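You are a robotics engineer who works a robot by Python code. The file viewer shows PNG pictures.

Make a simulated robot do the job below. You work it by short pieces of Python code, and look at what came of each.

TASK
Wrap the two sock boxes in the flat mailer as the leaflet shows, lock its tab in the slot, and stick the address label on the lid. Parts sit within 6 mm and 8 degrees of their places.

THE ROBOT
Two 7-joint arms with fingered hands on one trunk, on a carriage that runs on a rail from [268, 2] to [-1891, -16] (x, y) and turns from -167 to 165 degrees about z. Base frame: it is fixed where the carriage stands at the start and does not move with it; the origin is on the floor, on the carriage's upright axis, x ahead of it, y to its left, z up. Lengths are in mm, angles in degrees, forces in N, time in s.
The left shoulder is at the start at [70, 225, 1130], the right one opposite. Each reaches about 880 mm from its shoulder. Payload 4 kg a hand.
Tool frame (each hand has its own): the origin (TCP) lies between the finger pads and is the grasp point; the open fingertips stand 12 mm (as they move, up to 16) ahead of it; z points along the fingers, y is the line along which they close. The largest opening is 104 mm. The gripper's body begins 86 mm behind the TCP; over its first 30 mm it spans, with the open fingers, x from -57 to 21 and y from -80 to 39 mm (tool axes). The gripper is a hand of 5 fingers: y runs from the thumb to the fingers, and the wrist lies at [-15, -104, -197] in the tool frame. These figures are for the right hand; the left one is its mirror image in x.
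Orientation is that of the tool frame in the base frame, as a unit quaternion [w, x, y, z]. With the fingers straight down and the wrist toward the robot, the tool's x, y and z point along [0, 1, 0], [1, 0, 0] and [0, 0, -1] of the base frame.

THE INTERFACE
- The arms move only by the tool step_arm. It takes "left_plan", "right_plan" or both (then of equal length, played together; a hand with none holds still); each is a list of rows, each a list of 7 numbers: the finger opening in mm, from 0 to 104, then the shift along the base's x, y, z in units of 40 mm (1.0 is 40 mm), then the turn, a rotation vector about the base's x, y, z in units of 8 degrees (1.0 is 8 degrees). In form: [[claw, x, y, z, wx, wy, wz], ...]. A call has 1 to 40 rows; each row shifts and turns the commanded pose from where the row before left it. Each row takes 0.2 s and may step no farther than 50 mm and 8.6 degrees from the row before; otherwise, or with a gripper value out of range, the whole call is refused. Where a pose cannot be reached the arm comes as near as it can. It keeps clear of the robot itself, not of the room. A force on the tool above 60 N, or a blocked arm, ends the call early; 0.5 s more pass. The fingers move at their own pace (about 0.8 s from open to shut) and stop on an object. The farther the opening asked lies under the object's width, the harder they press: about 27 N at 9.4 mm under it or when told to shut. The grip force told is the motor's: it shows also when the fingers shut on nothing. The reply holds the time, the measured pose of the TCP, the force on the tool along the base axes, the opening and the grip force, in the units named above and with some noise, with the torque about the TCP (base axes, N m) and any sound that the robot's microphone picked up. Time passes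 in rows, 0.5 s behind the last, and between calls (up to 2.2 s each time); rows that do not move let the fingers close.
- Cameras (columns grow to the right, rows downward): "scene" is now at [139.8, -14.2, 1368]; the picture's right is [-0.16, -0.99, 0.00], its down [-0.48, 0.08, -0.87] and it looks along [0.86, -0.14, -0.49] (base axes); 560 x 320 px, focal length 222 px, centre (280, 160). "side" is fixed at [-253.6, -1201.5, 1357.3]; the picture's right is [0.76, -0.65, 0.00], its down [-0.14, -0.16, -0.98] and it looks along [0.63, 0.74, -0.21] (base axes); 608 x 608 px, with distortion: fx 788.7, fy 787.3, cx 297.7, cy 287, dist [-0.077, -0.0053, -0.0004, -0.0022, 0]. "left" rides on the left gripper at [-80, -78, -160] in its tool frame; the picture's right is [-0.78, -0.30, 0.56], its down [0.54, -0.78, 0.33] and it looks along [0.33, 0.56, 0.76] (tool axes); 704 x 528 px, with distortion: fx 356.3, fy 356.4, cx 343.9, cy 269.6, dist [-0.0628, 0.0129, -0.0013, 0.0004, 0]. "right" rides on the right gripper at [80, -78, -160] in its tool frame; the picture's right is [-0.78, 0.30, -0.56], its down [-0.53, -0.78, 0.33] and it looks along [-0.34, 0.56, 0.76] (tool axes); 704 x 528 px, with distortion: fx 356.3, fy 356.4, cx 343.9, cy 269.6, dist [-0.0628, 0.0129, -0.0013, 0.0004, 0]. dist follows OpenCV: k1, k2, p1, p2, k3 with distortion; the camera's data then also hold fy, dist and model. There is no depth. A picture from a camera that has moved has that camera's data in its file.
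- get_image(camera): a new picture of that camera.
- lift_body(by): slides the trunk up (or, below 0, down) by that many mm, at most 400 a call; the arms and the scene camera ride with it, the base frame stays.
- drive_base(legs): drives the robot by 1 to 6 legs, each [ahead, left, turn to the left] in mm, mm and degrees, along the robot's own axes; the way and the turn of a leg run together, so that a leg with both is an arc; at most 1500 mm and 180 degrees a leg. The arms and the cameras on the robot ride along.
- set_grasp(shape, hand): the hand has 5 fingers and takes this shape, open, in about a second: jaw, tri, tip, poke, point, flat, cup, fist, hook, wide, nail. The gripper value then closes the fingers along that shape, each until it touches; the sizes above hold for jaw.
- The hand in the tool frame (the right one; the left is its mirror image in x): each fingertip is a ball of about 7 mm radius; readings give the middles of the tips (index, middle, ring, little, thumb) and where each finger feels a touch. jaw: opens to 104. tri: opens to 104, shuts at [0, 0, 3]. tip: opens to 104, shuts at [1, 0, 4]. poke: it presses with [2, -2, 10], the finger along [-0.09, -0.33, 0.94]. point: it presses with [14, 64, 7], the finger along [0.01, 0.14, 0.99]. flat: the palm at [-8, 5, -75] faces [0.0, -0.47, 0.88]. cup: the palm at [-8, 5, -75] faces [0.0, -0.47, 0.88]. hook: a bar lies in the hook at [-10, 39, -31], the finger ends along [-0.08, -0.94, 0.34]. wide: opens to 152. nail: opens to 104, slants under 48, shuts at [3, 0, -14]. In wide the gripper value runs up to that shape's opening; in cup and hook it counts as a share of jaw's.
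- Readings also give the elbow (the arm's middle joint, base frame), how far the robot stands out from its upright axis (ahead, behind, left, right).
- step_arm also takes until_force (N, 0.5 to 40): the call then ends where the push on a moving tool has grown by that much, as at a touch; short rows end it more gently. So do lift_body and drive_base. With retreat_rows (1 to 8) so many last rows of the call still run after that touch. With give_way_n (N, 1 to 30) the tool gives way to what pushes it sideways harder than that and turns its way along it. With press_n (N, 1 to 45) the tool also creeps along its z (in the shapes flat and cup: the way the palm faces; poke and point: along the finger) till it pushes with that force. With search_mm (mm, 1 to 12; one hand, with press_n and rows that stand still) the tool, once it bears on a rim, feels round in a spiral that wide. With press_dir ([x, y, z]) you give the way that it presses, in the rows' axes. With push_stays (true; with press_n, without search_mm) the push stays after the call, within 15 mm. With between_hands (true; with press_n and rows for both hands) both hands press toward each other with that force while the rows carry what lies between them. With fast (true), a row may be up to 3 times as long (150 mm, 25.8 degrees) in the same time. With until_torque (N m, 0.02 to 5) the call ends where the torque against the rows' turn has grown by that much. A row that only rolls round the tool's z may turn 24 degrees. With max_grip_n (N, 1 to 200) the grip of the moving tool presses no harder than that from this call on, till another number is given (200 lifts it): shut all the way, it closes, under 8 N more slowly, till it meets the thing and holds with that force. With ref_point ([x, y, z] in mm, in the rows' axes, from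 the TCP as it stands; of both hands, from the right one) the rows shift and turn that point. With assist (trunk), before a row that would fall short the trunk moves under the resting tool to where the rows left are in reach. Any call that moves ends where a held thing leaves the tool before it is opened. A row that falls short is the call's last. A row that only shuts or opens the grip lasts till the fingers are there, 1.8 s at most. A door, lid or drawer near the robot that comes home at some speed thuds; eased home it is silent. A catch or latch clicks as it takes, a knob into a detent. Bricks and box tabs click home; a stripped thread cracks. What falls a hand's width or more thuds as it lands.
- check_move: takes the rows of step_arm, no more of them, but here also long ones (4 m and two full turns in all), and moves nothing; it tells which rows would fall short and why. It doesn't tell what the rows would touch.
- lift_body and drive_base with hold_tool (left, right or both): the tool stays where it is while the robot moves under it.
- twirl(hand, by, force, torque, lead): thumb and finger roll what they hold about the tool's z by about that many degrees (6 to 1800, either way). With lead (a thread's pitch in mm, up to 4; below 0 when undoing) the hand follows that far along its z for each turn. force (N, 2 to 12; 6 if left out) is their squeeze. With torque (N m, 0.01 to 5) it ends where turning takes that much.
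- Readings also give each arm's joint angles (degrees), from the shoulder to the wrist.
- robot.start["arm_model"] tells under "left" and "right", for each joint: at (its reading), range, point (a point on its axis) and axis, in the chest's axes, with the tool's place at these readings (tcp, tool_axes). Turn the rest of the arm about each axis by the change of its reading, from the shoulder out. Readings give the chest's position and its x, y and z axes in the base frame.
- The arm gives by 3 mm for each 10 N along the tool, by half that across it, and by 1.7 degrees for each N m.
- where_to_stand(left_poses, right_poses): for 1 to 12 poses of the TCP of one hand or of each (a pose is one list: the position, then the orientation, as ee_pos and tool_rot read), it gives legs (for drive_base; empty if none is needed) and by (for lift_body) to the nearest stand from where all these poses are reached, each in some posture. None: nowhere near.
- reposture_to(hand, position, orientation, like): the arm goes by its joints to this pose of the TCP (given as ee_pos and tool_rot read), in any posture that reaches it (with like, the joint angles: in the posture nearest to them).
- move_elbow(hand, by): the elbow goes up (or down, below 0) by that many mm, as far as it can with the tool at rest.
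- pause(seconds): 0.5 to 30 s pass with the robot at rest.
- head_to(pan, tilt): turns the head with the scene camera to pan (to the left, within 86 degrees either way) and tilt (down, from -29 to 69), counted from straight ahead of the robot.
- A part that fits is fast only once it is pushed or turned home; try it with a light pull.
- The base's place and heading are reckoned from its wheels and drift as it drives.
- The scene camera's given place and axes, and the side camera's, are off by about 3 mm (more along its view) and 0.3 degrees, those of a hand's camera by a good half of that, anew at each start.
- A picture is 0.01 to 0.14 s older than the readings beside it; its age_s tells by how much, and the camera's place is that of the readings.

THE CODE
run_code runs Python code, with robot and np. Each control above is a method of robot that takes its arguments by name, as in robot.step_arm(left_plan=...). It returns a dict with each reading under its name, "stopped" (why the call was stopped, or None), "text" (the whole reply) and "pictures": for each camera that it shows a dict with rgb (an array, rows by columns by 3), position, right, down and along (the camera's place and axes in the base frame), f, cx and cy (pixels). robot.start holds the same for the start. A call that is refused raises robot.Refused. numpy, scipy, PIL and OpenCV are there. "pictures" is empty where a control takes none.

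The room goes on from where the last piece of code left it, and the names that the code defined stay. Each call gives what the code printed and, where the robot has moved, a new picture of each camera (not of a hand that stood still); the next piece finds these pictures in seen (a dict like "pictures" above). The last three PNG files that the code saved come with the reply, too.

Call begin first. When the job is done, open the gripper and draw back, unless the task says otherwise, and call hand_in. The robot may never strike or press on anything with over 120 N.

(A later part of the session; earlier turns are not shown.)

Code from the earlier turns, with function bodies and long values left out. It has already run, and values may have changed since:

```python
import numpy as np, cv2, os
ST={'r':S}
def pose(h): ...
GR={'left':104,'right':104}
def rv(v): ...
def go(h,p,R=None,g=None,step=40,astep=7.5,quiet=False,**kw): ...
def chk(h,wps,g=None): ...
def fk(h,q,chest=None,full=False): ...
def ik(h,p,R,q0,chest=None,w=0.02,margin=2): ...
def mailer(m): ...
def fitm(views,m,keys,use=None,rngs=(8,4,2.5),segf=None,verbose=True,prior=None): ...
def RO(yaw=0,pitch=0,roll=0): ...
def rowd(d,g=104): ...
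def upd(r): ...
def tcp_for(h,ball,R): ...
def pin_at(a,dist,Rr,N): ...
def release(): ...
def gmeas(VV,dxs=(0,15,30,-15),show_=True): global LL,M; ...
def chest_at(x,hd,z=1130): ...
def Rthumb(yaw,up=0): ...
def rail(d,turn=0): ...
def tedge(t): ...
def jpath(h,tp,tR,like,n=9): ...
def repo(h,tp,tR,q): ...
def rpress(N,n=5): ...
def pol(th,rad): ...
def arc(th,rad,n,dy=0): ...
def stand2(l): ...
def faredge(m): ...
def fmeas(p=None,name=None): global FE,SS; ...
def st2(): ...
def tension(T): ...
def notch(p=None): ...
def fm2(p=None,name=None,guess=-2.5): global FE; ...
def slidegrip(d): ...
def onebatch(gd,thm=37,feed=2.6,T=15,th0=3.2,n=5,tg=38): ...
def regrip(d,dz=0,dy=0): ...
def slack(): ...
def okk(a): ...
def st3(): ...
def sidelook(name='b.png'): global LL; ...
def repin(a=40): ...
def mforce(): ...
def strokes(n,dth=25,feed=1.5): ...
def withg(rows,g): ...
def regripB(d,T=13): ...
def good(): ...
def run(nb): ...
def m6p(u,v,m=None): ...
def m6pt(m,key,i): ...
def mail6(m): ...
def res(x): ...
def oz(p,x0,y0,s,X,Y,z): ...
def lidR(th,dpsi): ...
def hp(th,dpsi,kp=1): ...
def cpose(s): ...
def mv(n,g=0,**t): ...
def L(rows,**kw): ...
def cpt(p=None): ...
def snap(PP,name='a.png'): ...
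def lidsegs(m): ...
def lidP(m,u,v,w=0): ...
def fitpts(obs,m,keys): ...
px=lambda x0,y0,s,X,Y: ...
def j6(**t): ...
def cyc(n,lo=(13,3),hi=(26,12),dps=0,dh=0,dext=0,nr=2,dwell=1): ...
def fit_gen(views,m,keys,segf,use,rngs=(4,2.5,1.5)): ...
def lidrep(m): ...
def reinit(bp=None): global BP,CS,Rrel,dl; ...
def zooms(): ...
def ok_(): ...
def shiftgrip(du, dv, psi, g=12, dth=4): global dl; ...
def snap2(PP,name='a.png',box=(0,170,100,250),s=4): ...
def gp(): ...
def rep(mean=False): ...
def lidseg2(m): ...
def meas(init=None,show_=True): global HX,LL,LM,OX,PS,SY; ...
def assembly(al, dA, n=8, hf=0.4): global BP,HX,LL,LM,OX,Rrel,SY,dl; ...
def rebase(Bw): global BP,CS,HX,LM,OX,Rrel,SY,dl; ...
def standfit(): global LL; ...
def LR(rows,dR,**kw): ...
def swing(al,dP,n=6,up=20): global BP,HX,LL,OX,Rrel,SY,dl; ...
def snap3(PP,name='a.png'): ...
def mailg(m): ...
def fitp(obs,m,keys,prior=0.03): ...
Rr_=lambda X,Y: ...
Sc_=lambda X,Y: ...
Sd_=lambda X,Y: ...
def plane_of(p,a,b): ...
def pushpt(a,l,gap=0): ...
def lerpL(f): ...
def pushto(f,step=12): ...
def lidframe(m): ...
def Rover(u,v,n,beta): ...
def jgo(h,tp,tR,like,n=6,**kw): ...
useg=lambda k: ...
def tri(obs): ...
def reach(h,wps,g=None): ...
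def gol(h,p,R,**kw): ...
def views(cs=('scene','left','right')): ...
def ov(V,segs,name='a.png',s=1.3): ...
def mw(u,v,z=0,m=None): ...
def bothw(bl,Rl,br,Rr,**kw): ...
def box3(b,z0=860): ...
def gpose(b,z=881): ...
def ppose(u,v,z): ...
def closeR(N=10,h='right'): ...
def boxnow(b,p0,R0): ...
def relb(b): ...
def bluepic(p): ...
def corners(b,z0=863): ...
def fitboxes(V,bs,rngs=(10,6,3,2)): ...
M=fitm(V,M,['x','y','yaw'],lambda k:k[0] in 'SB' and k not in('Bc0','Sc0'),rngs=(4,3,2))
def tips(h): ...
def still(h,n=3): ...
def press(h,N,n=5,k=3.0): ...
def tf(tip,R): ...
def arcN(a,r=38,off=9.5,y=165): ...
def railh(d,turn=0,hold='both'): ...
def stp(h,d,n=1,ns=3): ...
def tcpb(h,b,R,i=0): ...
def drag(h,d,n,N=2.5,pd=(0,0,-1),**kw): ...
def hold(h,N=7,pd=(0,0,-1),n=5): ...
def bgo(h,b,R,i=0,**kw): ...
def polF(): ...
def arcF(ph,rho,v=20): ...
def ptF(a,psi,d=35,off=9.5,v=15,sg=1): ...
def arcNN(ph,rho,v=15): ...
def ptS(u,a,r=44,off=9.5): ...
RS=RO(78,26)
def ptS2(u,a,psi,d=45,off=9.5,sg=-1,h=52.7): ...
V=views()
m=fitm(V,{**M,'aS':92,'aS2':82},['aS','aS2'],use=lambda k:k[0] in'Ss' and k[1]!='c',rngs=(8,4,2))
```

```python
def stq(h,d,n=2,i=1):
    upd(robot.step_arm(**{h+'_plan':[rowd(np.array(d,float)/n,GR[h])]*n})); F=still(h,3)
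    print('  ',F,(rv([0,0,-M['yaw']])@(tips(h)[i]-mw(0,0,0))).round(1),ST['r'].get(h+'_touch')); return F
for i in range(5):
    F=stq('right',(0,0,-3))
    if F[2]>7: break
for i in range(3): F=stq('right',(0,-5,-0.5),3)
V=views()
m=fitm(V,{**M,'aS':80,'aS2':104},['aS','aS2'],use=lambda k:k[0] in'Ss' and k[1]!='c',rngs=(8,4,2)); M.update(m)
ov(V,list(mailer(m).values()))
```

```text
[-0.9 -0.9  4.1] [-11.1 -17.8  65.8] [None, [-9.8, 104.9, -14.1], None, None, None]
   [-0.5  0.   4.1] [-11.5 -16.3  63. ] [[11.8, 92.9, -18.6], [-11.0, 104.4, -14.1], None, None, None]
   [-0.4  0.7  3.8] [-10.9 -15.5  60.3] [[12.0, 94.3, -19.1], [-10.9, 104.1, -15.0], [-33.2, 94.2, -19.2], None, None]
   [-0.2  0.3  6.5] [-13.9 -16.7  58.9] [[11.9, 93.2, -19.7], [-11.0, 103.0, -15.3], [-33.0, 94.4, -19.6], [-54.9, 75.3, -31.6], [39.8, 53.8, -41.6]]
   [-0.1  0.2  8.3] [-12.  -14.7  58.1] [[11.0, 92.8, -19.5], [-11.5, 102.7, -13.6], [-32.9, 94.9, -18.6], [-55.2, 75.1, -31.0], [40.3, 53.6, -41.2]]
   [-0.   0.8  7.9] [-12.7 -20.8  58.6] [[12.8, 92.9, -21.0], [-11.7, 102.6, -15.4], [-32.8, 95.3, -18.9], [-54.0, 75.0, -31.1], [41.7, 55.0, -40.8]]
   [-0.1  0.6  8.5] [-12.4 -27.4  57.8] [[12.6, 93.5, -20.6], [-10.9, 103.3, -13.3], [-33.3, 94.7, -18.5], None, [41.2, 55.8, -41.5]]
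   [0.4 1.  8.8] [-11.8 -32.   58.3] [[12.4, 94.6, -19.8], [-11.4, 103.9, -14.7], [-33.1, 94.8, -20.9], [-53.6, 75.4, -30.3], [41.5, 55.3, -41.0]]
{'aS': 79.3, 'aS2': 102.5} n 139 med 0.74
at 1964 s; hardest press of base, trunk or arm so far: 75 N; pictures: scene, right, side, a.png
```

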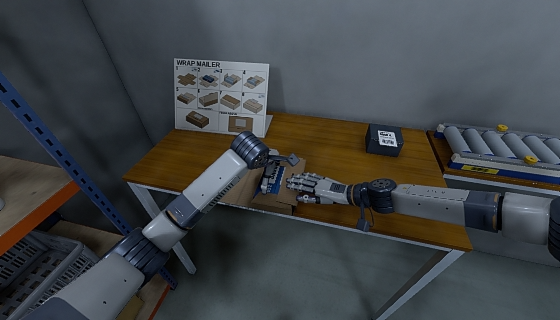

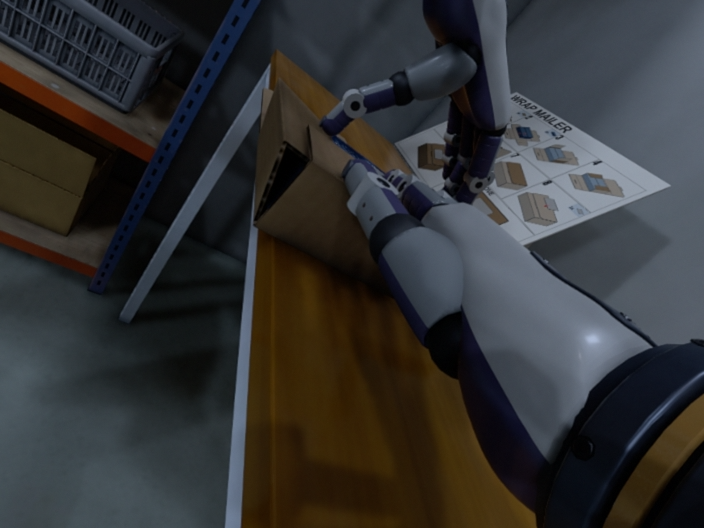

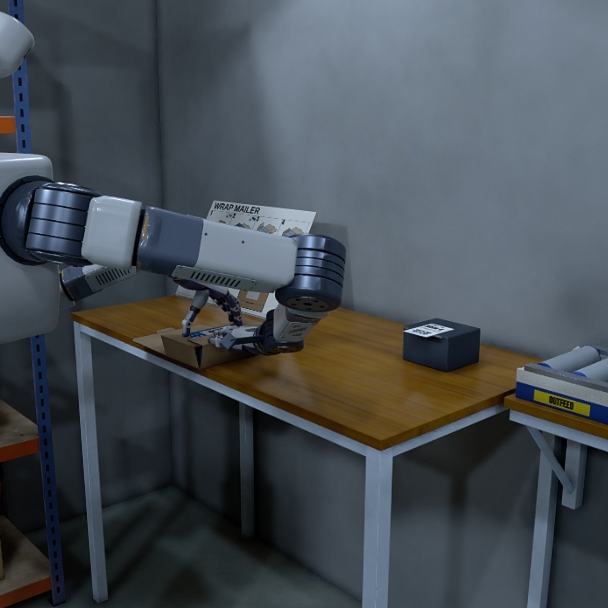

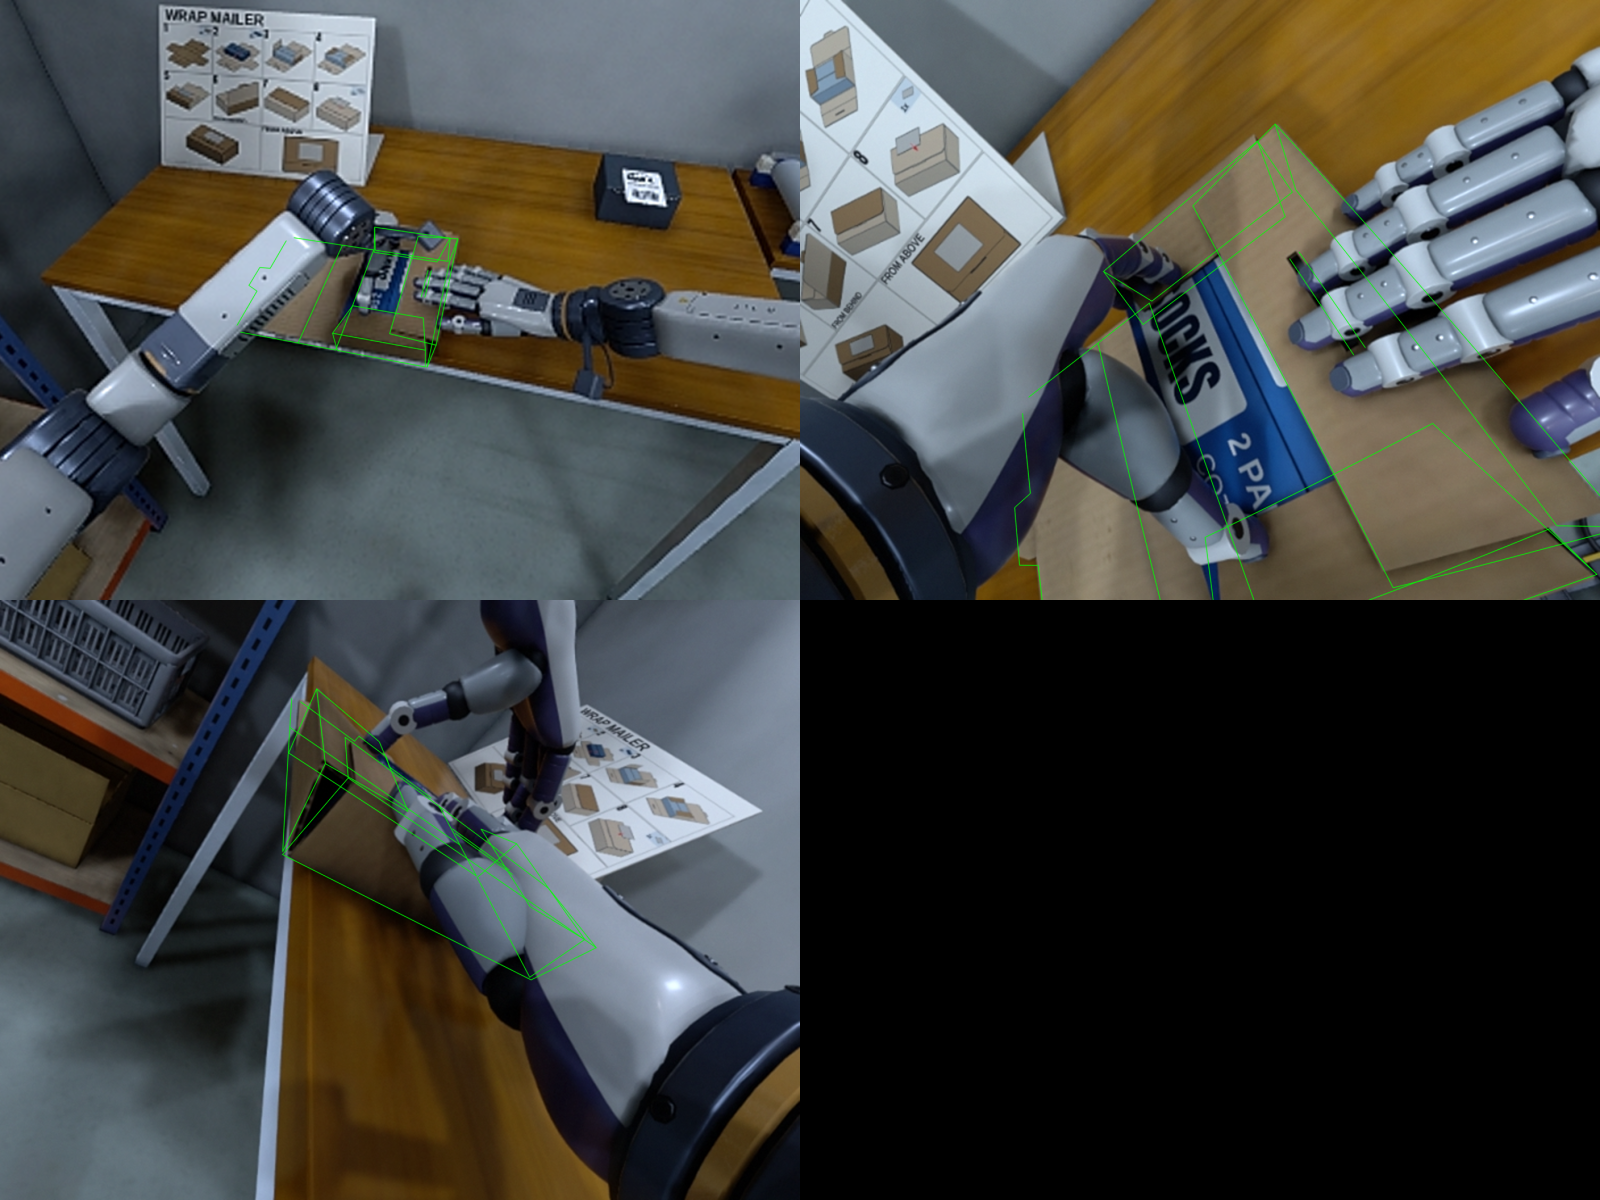

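```python
F=stq('right',(0,-3,0),2)
F=stq('right',(0,9,2),4); F=stq('right',(0,8,1.5),4)
p,R=pose('left'); go('left',p+[0,0,12],R,step=4,quiet=True)
p,R=pose('left'); go('left',p+[0,40,90],R,quiet=True); print(still('right',3),still('left',2))
V=views()
m=fitm(V,M,['x','y','yaw'],use=lambda k:k[0] in'B' and k[1]!='c')
m=fitm(V,{**m,'aS':92,'aS2':90,'aN':86,'aN2':92,'aF':88,'aF2':90},['aS','aS2','aN','aN2','aF','aF2'],use=lambda k:k[0] in'SsNF' and k[1]!='c',rngs=(6,4,2)); M.update(m)
ov(V,list(mailer(m).values()))
```

```text
[0.6 1.1 8.6] [-12.4 -35.1  57.1] [[12.5, 93.7, -19.6], [-10.7, 104.4, -14.6], [-33.2, 96.1, -20.1], None, [40.1, 56.1, -40.0]]
   [ 0.1 -1.8  8.1] [-11.3 -25.8  57.3] [[11.4, 93.0, -19.5], [-11.3, 103.2, -14.4], [-33.1, 93.7, -20.8], [-54.3, 75.1, -30.4], [39.7, 55.1, -41.7]]
   [-0.3 -1.6  7.2] [-11.5 -18.3  58.5] [[12.1, 93.1, -20.2], [-10.6, 103.1, -15.0], [-32.8, 94.3, -20.0], [-55.4, 73.9, -31.9], [38.8, 53.1, -41.0]]
[-0.3 -0.5  1.5] [0.2 0.3 1.6]
{'x': 688.0, 'y': 164.9, 'yaw': 0.9} n 94 med 0.71
{'aS': 88.8, 'aS2': 92.0, 'aN': 83.5, 'aN2': 96.1, 'aF': 97.5, 'aF2': 67.2} n 237 med 0.54
at 1976 s; hardest press of base, trunk or arm so far: 75 N; pictures: scene, right, left, side, a.png
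```

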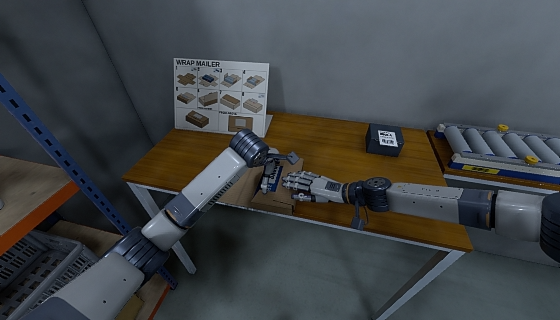

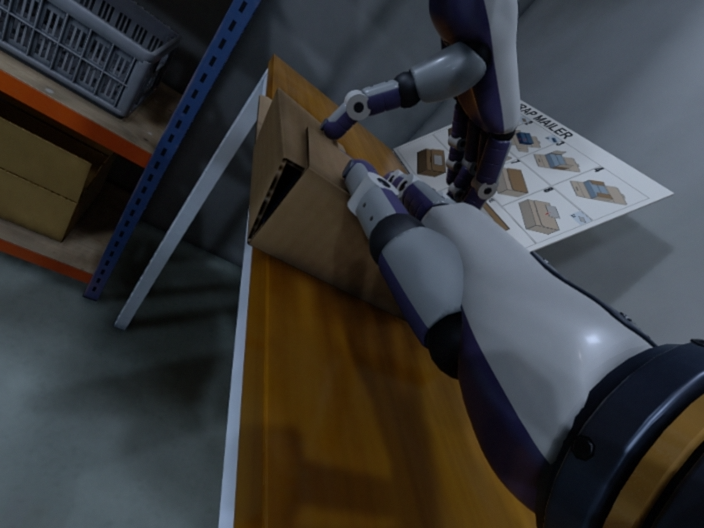

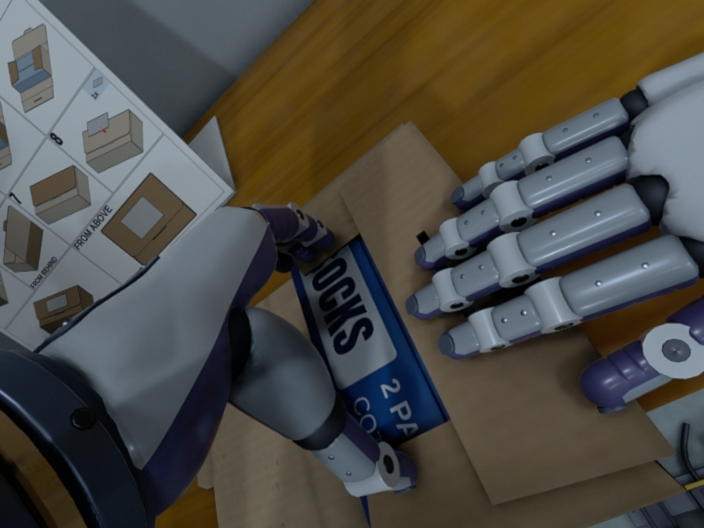

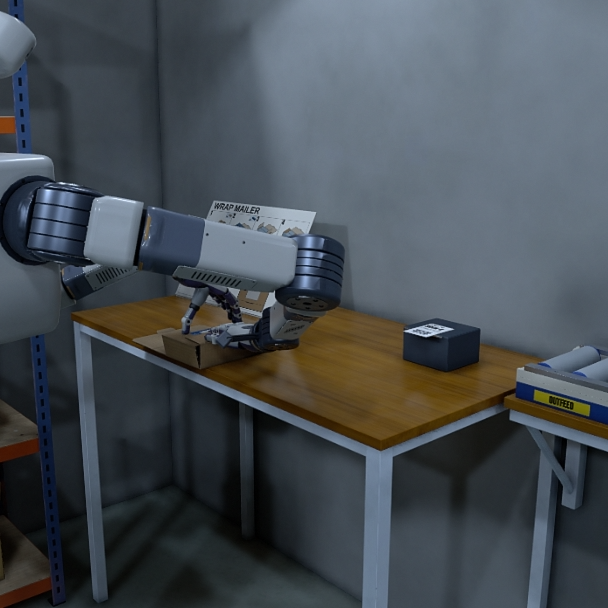

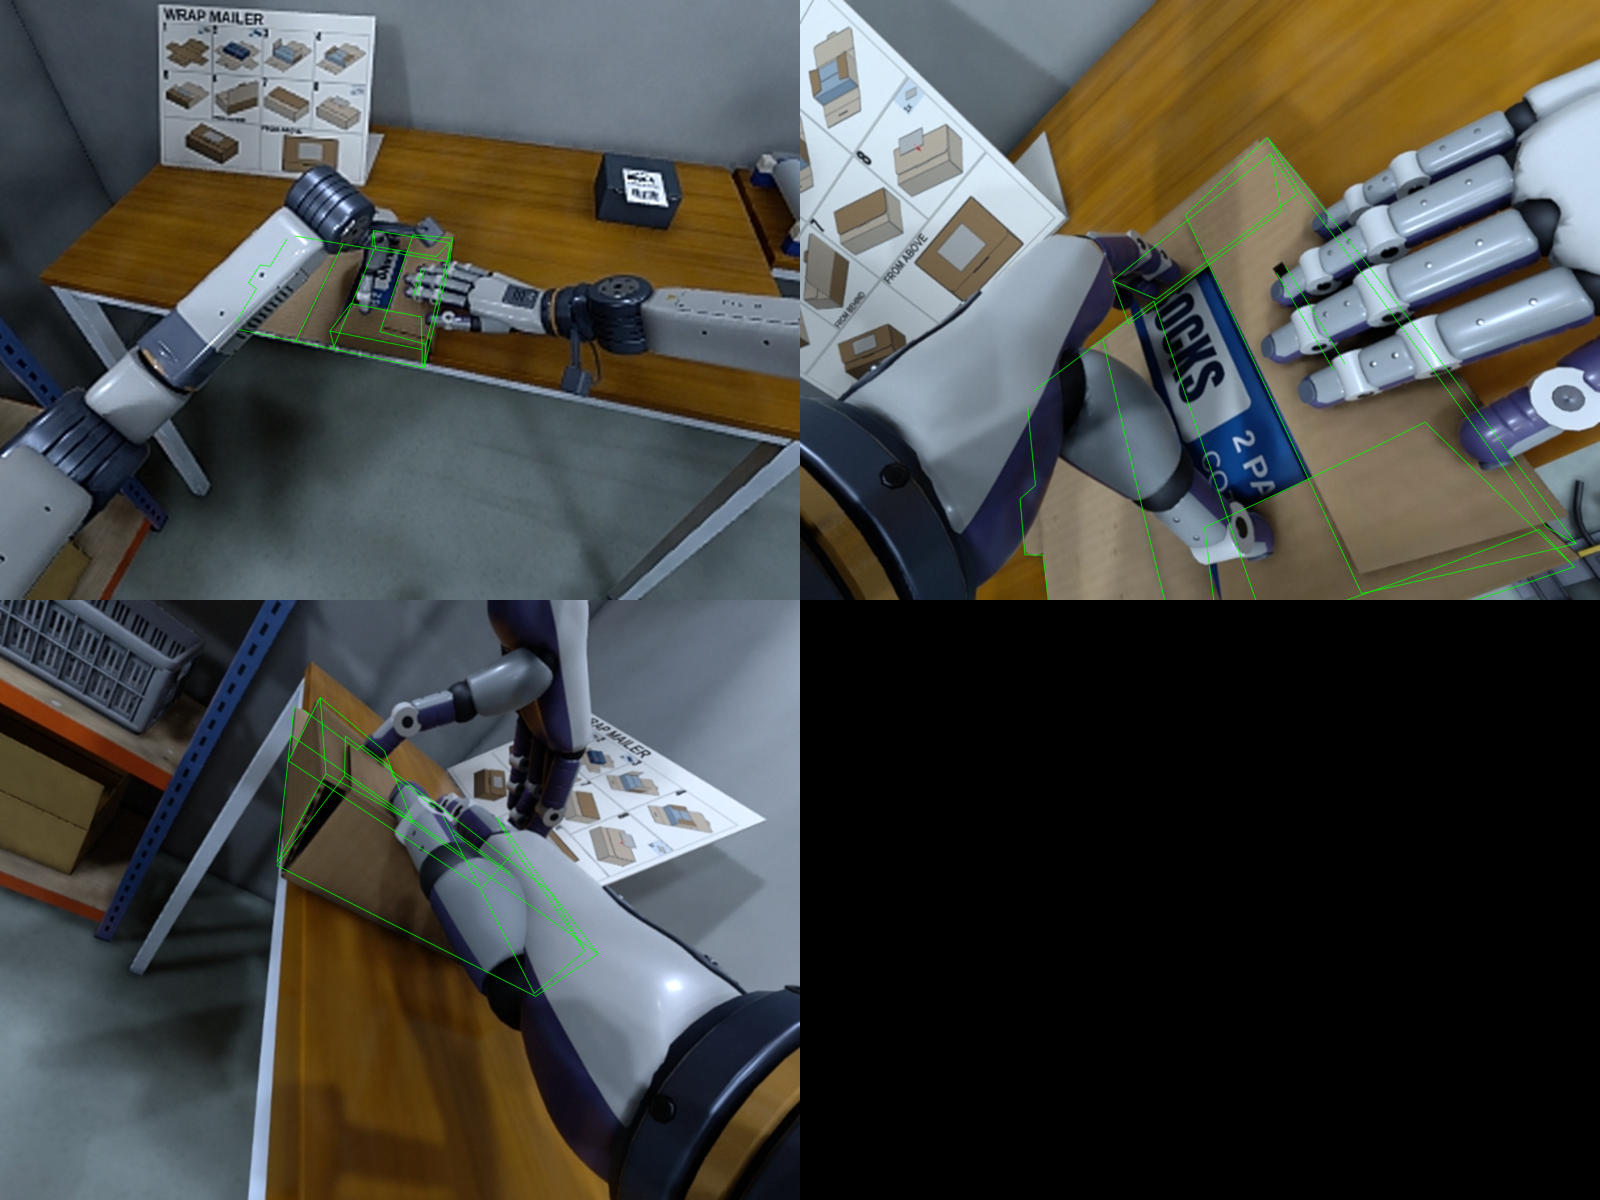

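```python
print(pose('left')[0],ST['r']['left_finger_gap'],ST['r']['left_finger_force'],ST['r']['left_joint angles'])
p,R=pose('left'); r=go('left',p+[0,0,14],R,g=127,step=4)
p,R=pose('left'); r=go('left',p+[0,40,80],R); print(still('right',3),still('left',2))
V=views()
m=fitm(V,M,['x','y','yaw'],use=lambda k:k[0] in'B' and k[1]!='c')
m=fitm(V,{**m,'aS':90,'aS2':90,'aN':86,'aN2':92,'aF':88,'aF2':90},['aS','aS2','aN','aN2','aF','aF2'],use=lambda k:k[0] in'SsNF' and k[1]!='c',rngs=(6,4,2)); M.update(m)
ov(V,list(mailer(m).values()))
```

```text
[686.5 191.4 913.7] 122.8 0.1 [44.8, 16.0, -42.9, 91.1, 22.5, -81.6, 31.5]
t=1977.6 stopped=None
  left p=[687.2, 191.6, 928.9] q=[0.002, 0.708, 0.706, 0.002] F=[-0.3, -0.1, 0.5] T=[-0.01, 0.02, -0.01] gap=127.2 gf=0.1
  right_touch: [[12.5, 94.8, -18.6], [-10.7, 104.4, -13.6], None, None, None]
t=1978.9 stopped=None
  left p=[685.4, 231.2, 1007.2] q=[0.003, 0.708, 0.707, 0.002] F=[0.9, 0.2, 0.3] T=[-0.01, 0.03, -0.01] gap=127.2 gf=0.1
  right_touch: [[11.7, 93.5, -20.1], [-11.3, 104.2, -13.4], None, None, None]
[0.1 0.1 1.4] [-0.2 -0.   0.1]
{'x': 690.9, 'y': 163.7, 'yaw': 1.8} n 148 med 0.54
{'aS': 88.7, 'aS2': 92.0, 'aN': 85.4, 'aN2': 96.6, 'aF': 78.7, 'aF2': 124.2} n 290 med 0.43
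at 1981 s; hardest press of base, trunk or arm so far: 75 N; pictures: scene, left, side, a.png
```

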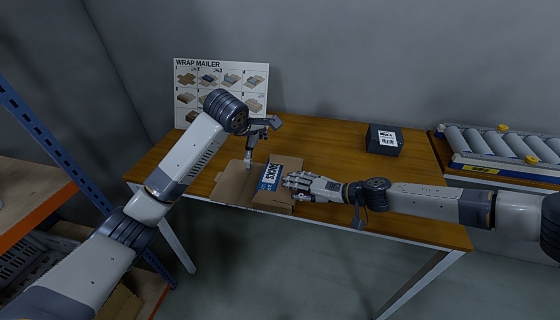

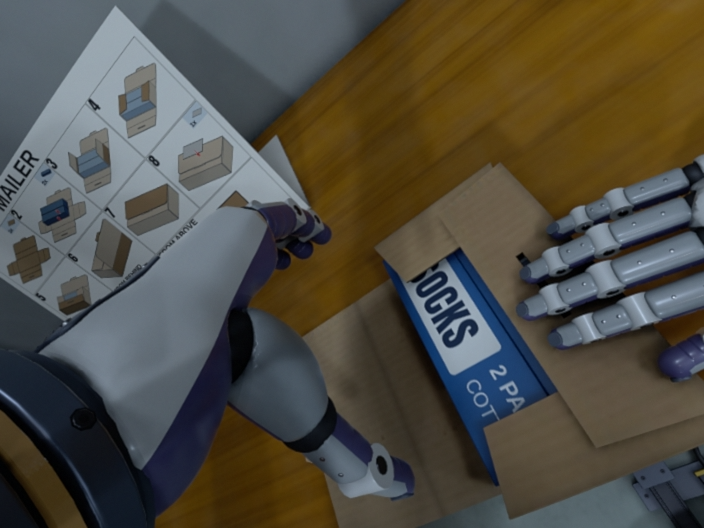

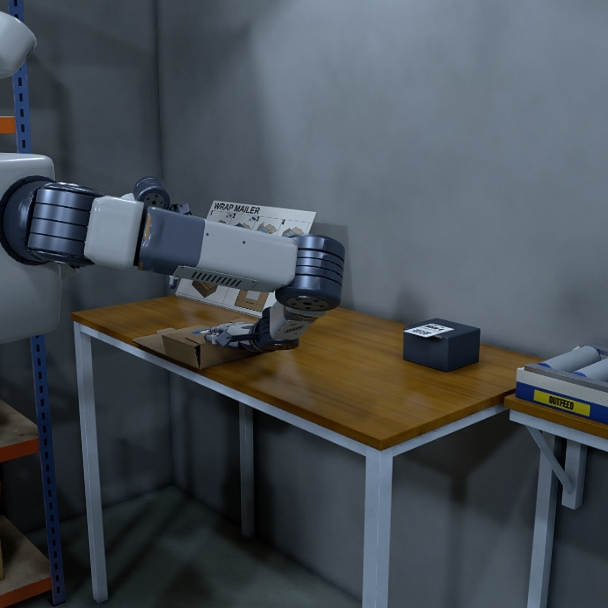

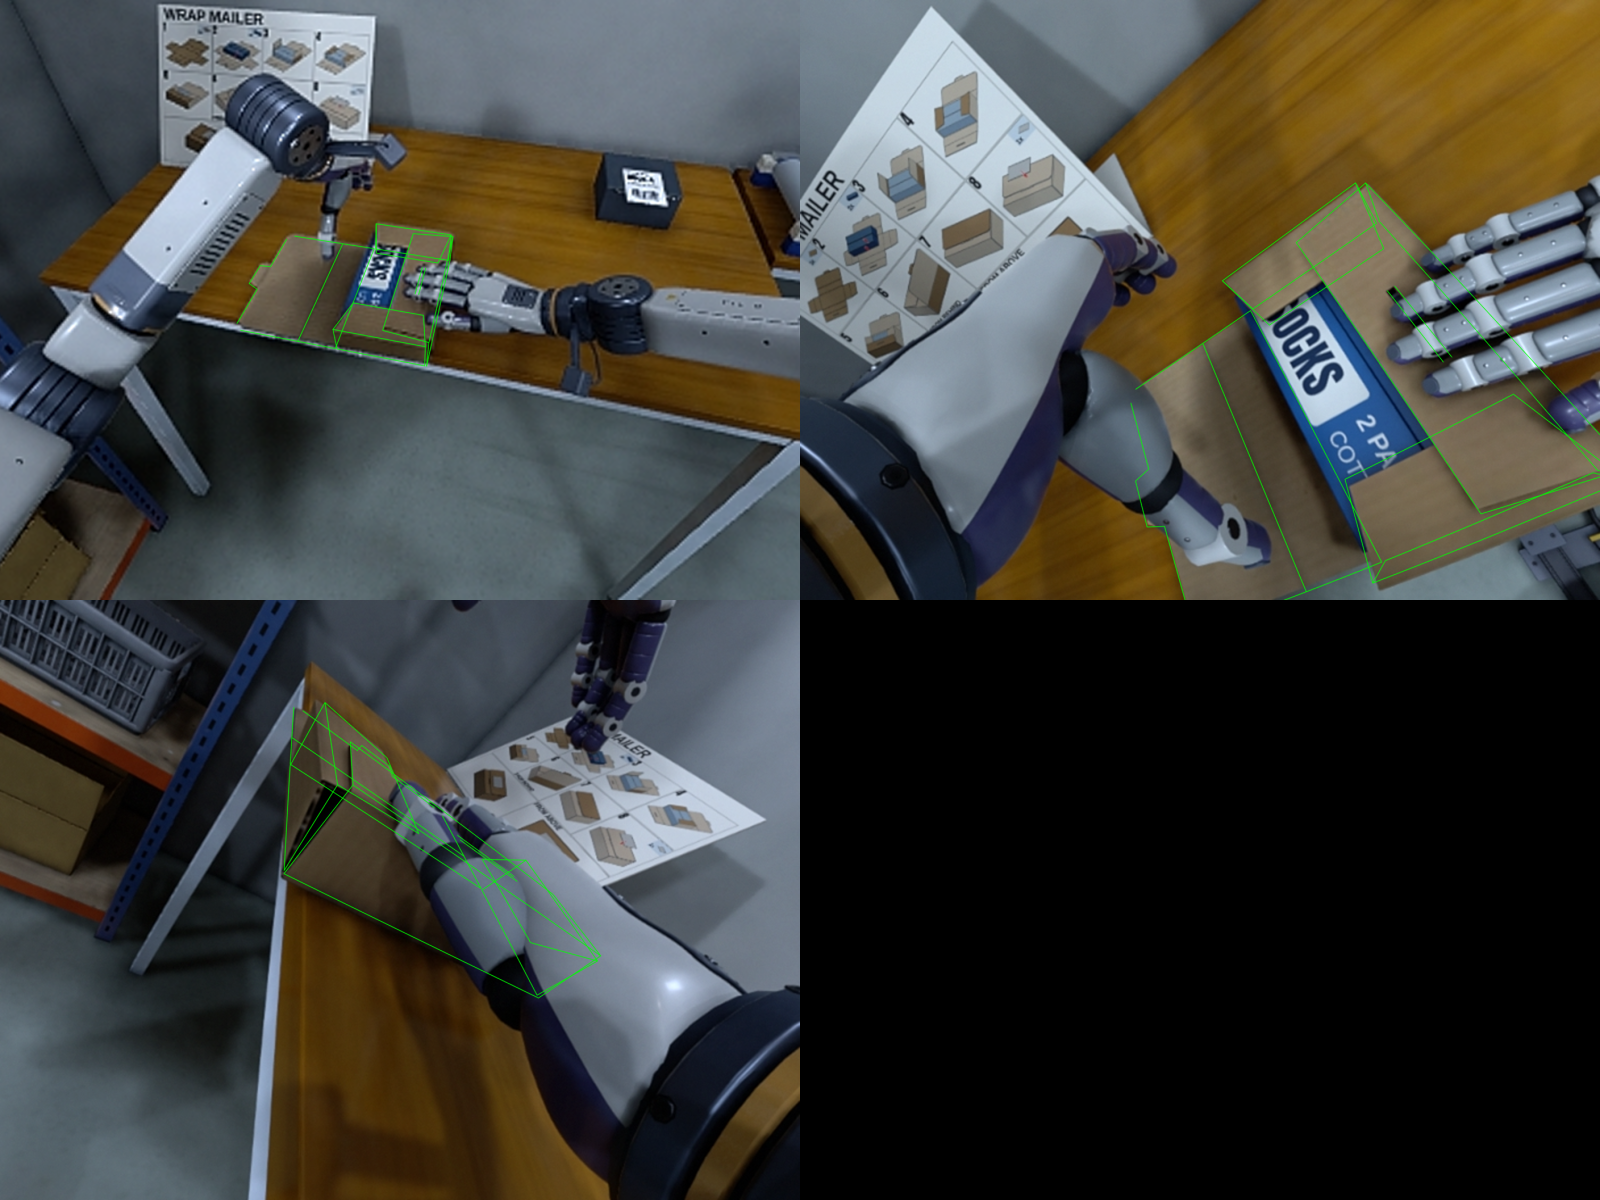

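```python
bgo('right',mw(-12,-32,80),RS,i=1,step=4); bgo('right',mw(-12,-70,120),RS,i=1,step=10)
gol('right',mw(-20,-170,130),RO(65,20),quiet=True)
r=upd(robot.set_grasp(shape='poke',hand='right'))
gol('left',mw(0,200,150),RO(-45,20),quiet=True,g=104)
r=upd(robot.set_grasp(shape='poke',hand='left')); GR.update(left=104,right=104); still('left',3)
V=views()
m=fitm(V,M,['x','y','yaw'],use=lambda k:k[0] in'B' and k[1]!='c')
m=fitm(V,{**m,'aS':70,'aS2':82,'aN':77,'aN2':80,'aF':81,'aF2':78},['aS','aS2','aN','aN2','aF','aF2','aT'],use=lambda k:k[0] in'SsNFT' and k[1]!='c',rngs=(8,4,2)); M.update(m)
ov(V,list(mailer(m).values()))
```

```text
None [ 0.3 -0.1  0.7] [680. 132. 939.] [None, [-9.2, 105.4, -13.4], None, None, None]
   None [-0.1  0.  -0.2] [680.   94.  977.6] [None, [-9.2, 105.4, -13.4], None, None, None]
{'x': 693.1, 'y': 161.4, 'yaw': 1.7} n 191 med 0.7
{'aS': 75.8, 'aS2': 77.9, 'aN': 77.4, 'aN2': 89.7, 'aF': 80.6, 'aF2': 83.6, 'aT': 23.6} n 438 med 0.44
at 1992 s; hardest press of base, trunk or arm so far: 75 N; pictures: scene, right, left, side, a.png
```

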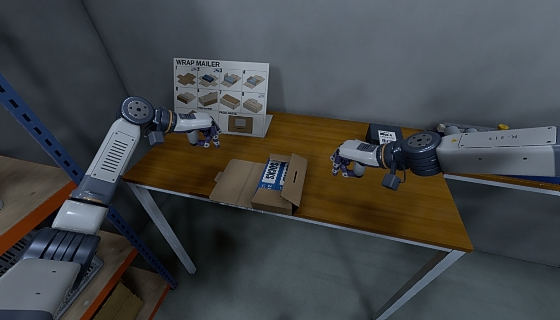

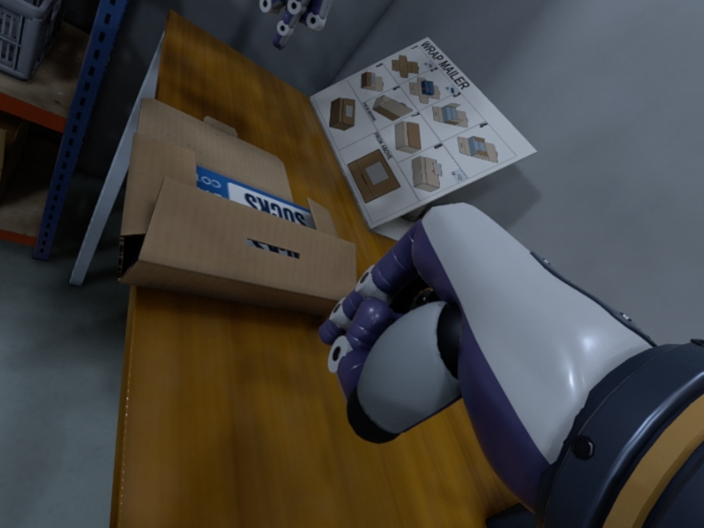

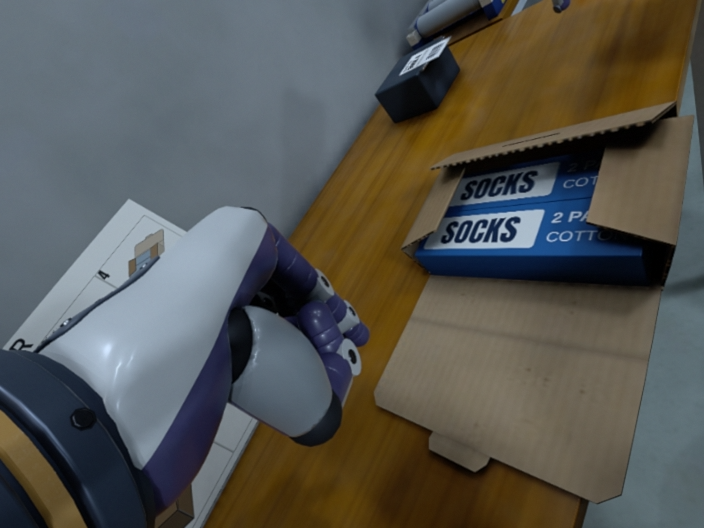

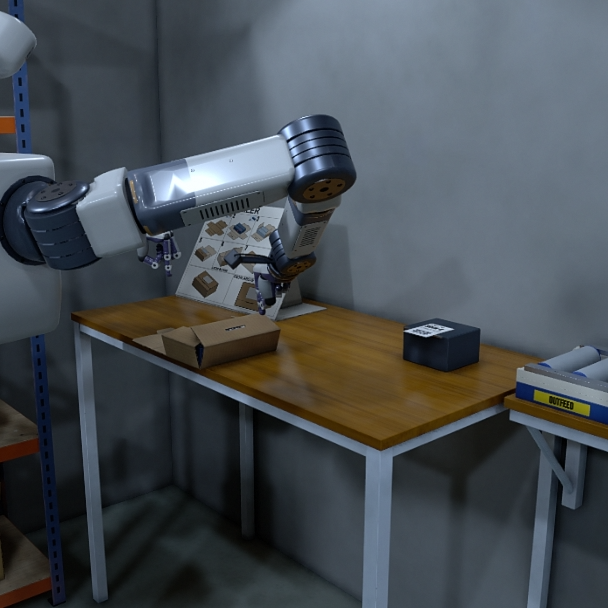

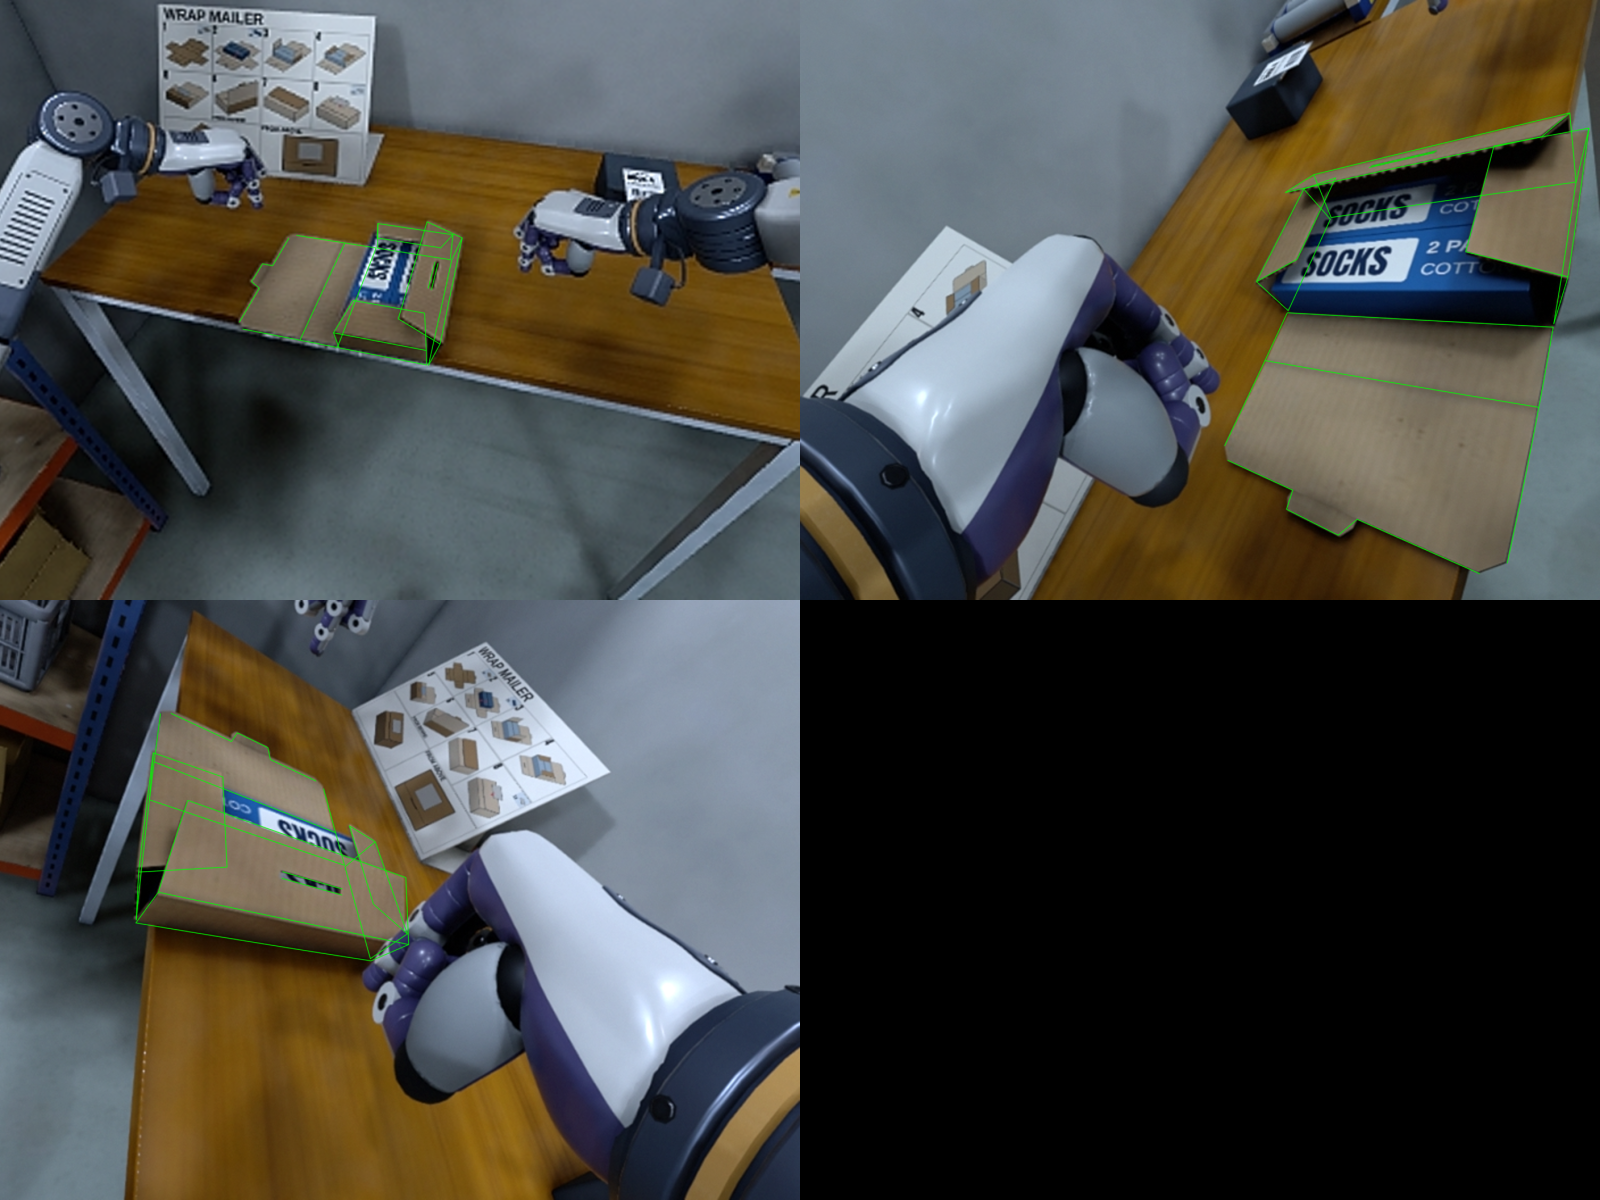

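```python
railh(70,9)
Rr=RO(60,18); Rl=RO(-72,40)
for h,R,bs in(('right',Rr,[mw(-20,160,130),mw(-20,160,10)]),('left',Rl,[mw(0,250,60),mw(0,250,8),mw(0,214,16)])):
    q=ST['r'][h+'_joint angles']; print(h,q)
    for b in bs:
        q,e,a=ik(h,tcp_for(h,b,R),R,q); pts=fk(h,q,full=True)[2]; print('  ',b.round(0),q.round(0),round(e,1),round(a,1),'elbow',pts[3].round(0),'wr',pts[5].round(0),pts[6].round(0))
    chk(h,[(tcp_for(h,b,R),R) for b in bs])
```

```text
None [148.5, 7.0, 20.9] [149.1, 1.9, 1220.9] [45.0, 30.3, -22.6, 85.7, 81.7, -75.2, -41.4] [124.9, 67.5, -147.8, 126.1, 33.1, -9.0, 56.9]
right [124.9, 67.5, -147.8, 126.1, 33.1, -9.0, 56.9]
   [668. 321. 990.] [ 102.   12. -118.   94.   36.  -34.   84.] 0.0 0.0 elbow [ 621. -118. 1284.] wr [ 602.  172. 1148.] [ 625.  211. 1117.]
   [668. 321. 870.] [  85.   11. -117.   86.   18.  -33.   89.] 0.0 0.0 elbow [ 623. -109. 1180.] wr [ 602.  172. 1028.] [625. 211. 997.]
every row is in reach
right fingertips at the last pose, as now bent (base frame): [[668.0, 322.0, 871.0], [667.0, 298.0, 917.0], [678.0, 286.0, 923.0], [687.0, 277.0, 928.0], [655.0, 308.0, 911.0]]
left [45.0, 30.3, -22.6, 85.7, 81.7, -75.2, -41.4]
   [686. 411. 920.] [  66.   17.  -15.    8.   93. -103. -109.] 0.8 0.3 elbow [ 392.  432. 1108.] wr [ 635.  614. 1007.] [652. 563. 995.]
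   [686. 411. 868.] [  63.   16.  -15.    7.   93.  -99. -114.] 7.8 3.3 elbow [ 386.  427. 1088.] wr [621. 605. 963.] [640. 556. 950.]
   [687. 375. 876.] [  60.   14.  -14.   13.   94.  -99. -110.] 0.0 0.0 elbow [ 386.  415. 1073.] wr [638. 579. 962.] [655. 528. 950.]
left hand would fall short: row 4 (row 4: the arm is stretched; short by 51.0 mm and 1.0 degrees; another posture of the arm reaches the last pose; with assist the robot looks for a place from which the rows are in reach)
left fingertips at the last pose, as now bent (base frame): [[687.0, 373.0, 877.0], [686.0, 411.0, 912.0], [699.0, 424.0, 917.0], [710.0, 433.0, 920.0], [674.0, 402.0, 908.0]]
at 1996 s; hardest press of base, trunk or arm so far: 75 N; pictures: scene, side
```

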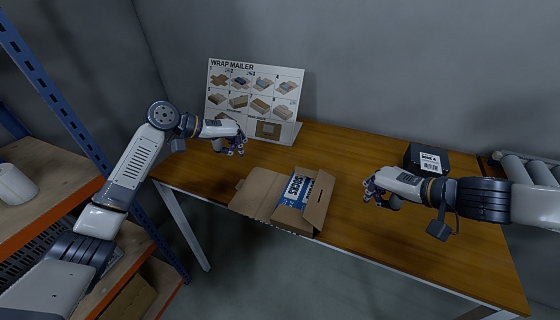

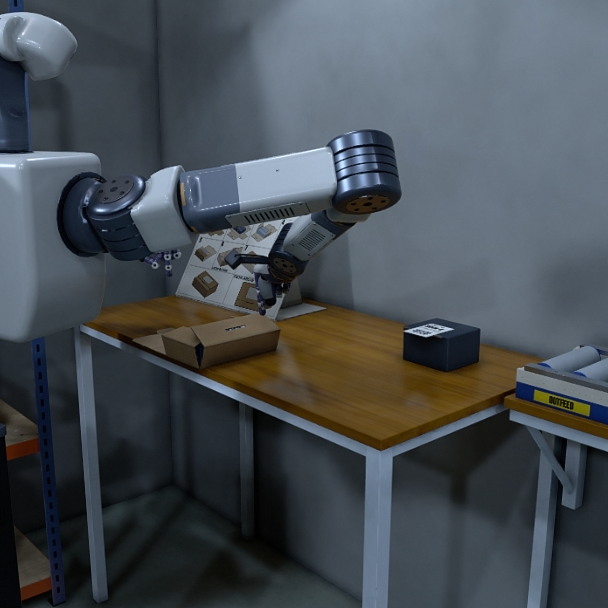

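```python
gol('left',mw(-10,260,130),RO(-50,30),quiet=True)
gol('right',mw(-20,60,165),Rr,quiet=True); print(ST['r']['right_joint angles'],ST['r']['right_elbow'])
railh(70,0)
r=upd(robot.lift_body(by=-40,hold_tool='both')); print(r['stopped'],r['chest position'],r['left_joint angles'],r['right_joint angles'],r['left_elbow'],r['right_elbow'])
for h,R,bs in(('right',Rr,[mw(-20,160,130),mw(-20,160,10)]),('left',Rl,[mw(0,255,60),mw(0,255,8),mw(0,214,16)])):
    q=ST['r'][h+'_joint angles']; print(h,q)
    for b in bs:
        q,e,a=ik(h,tcp_for(h,b,R),R,q); pts=fk(h,q,full=True)[2]; print('  ',b.round(0),q.round(0),round(e,1),round(a,1),'elbow',pts[3].round(0),'wr',pts[5].round(0),pts[6].round(0))
    print(reach(h,[(tcp_for(h,b,R),R) for b in bs]))
```

```text
[102.9, 30.2, -112.6, 111.0, 38.8, -37.6, 74.1] [626.6, -226.6, 1281.8]
None [215.7, -0.4, 20.3] [219.0, 1.6, 1224.1] [30.4, 37.7, -8.6, 87.0, 98.8, -78.1, -59.0] [100.5, 28.4, -109.7, 121.7, 32.2, -49.5, 82.6]
None [220.3, 1.9, 1185.3] [34.0, 39.0, -8.7, 89.0, 99.5, -79.5, -54.1] [106.2, 28.8, -108.1, 122.2, 40.0, -49.0, 80.1] [286.5, 494.4, 977.6] [694.1, -215.5, 1268.4]
right [106.2, 28.8, -108.1, 122.2, 40.0, -49.0, 80.1]
   [668. 321. 990.] [ 100.   13. -107.  106.   38.  -49.   82.] 0.0 0.0 elbow [ 695. -121. 1239.] wr [ 602.  172. 1148.] [ 625.  211. 1117.]
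   [668. 321. 870.] [  85.   11. -111.  100.   19.  -47.   87.] 0.0 0.0 elbow [ 695. -111. 1147.] wr [ 602.  172. 1028.] [625. 211. 997.]
True
left [34.0, 39.0, -8.7, 89.0, 99.5, -79.5, -54.1]
   [685. 416. 920.] [  43.   29.  -12.   55.  107. -101.  -84.] 0.0 0.0 elbow [359. 463. 980.] wr [ 637.  620. 1006.] [654. 569. 994.]
   [685. 416. 868.] [  43.   27.  -13.   48.  105. -101.  -93.] 0.0 0.0 elbow [363. 455. 975.] wr [637. 620. 954.] [654. 569. 942.]
   [687. 375. 876.] [ 38.  26. -13.  59. 105. -96. -87.] 0.0 0.0 elbow [348. 443. 953.] wr [638. 579. 962.] [655. 528. 950.]
True
at 2003 s; hardest press of base, trunk or arm so far: 75 N; pictures: scene, right, left, side
```

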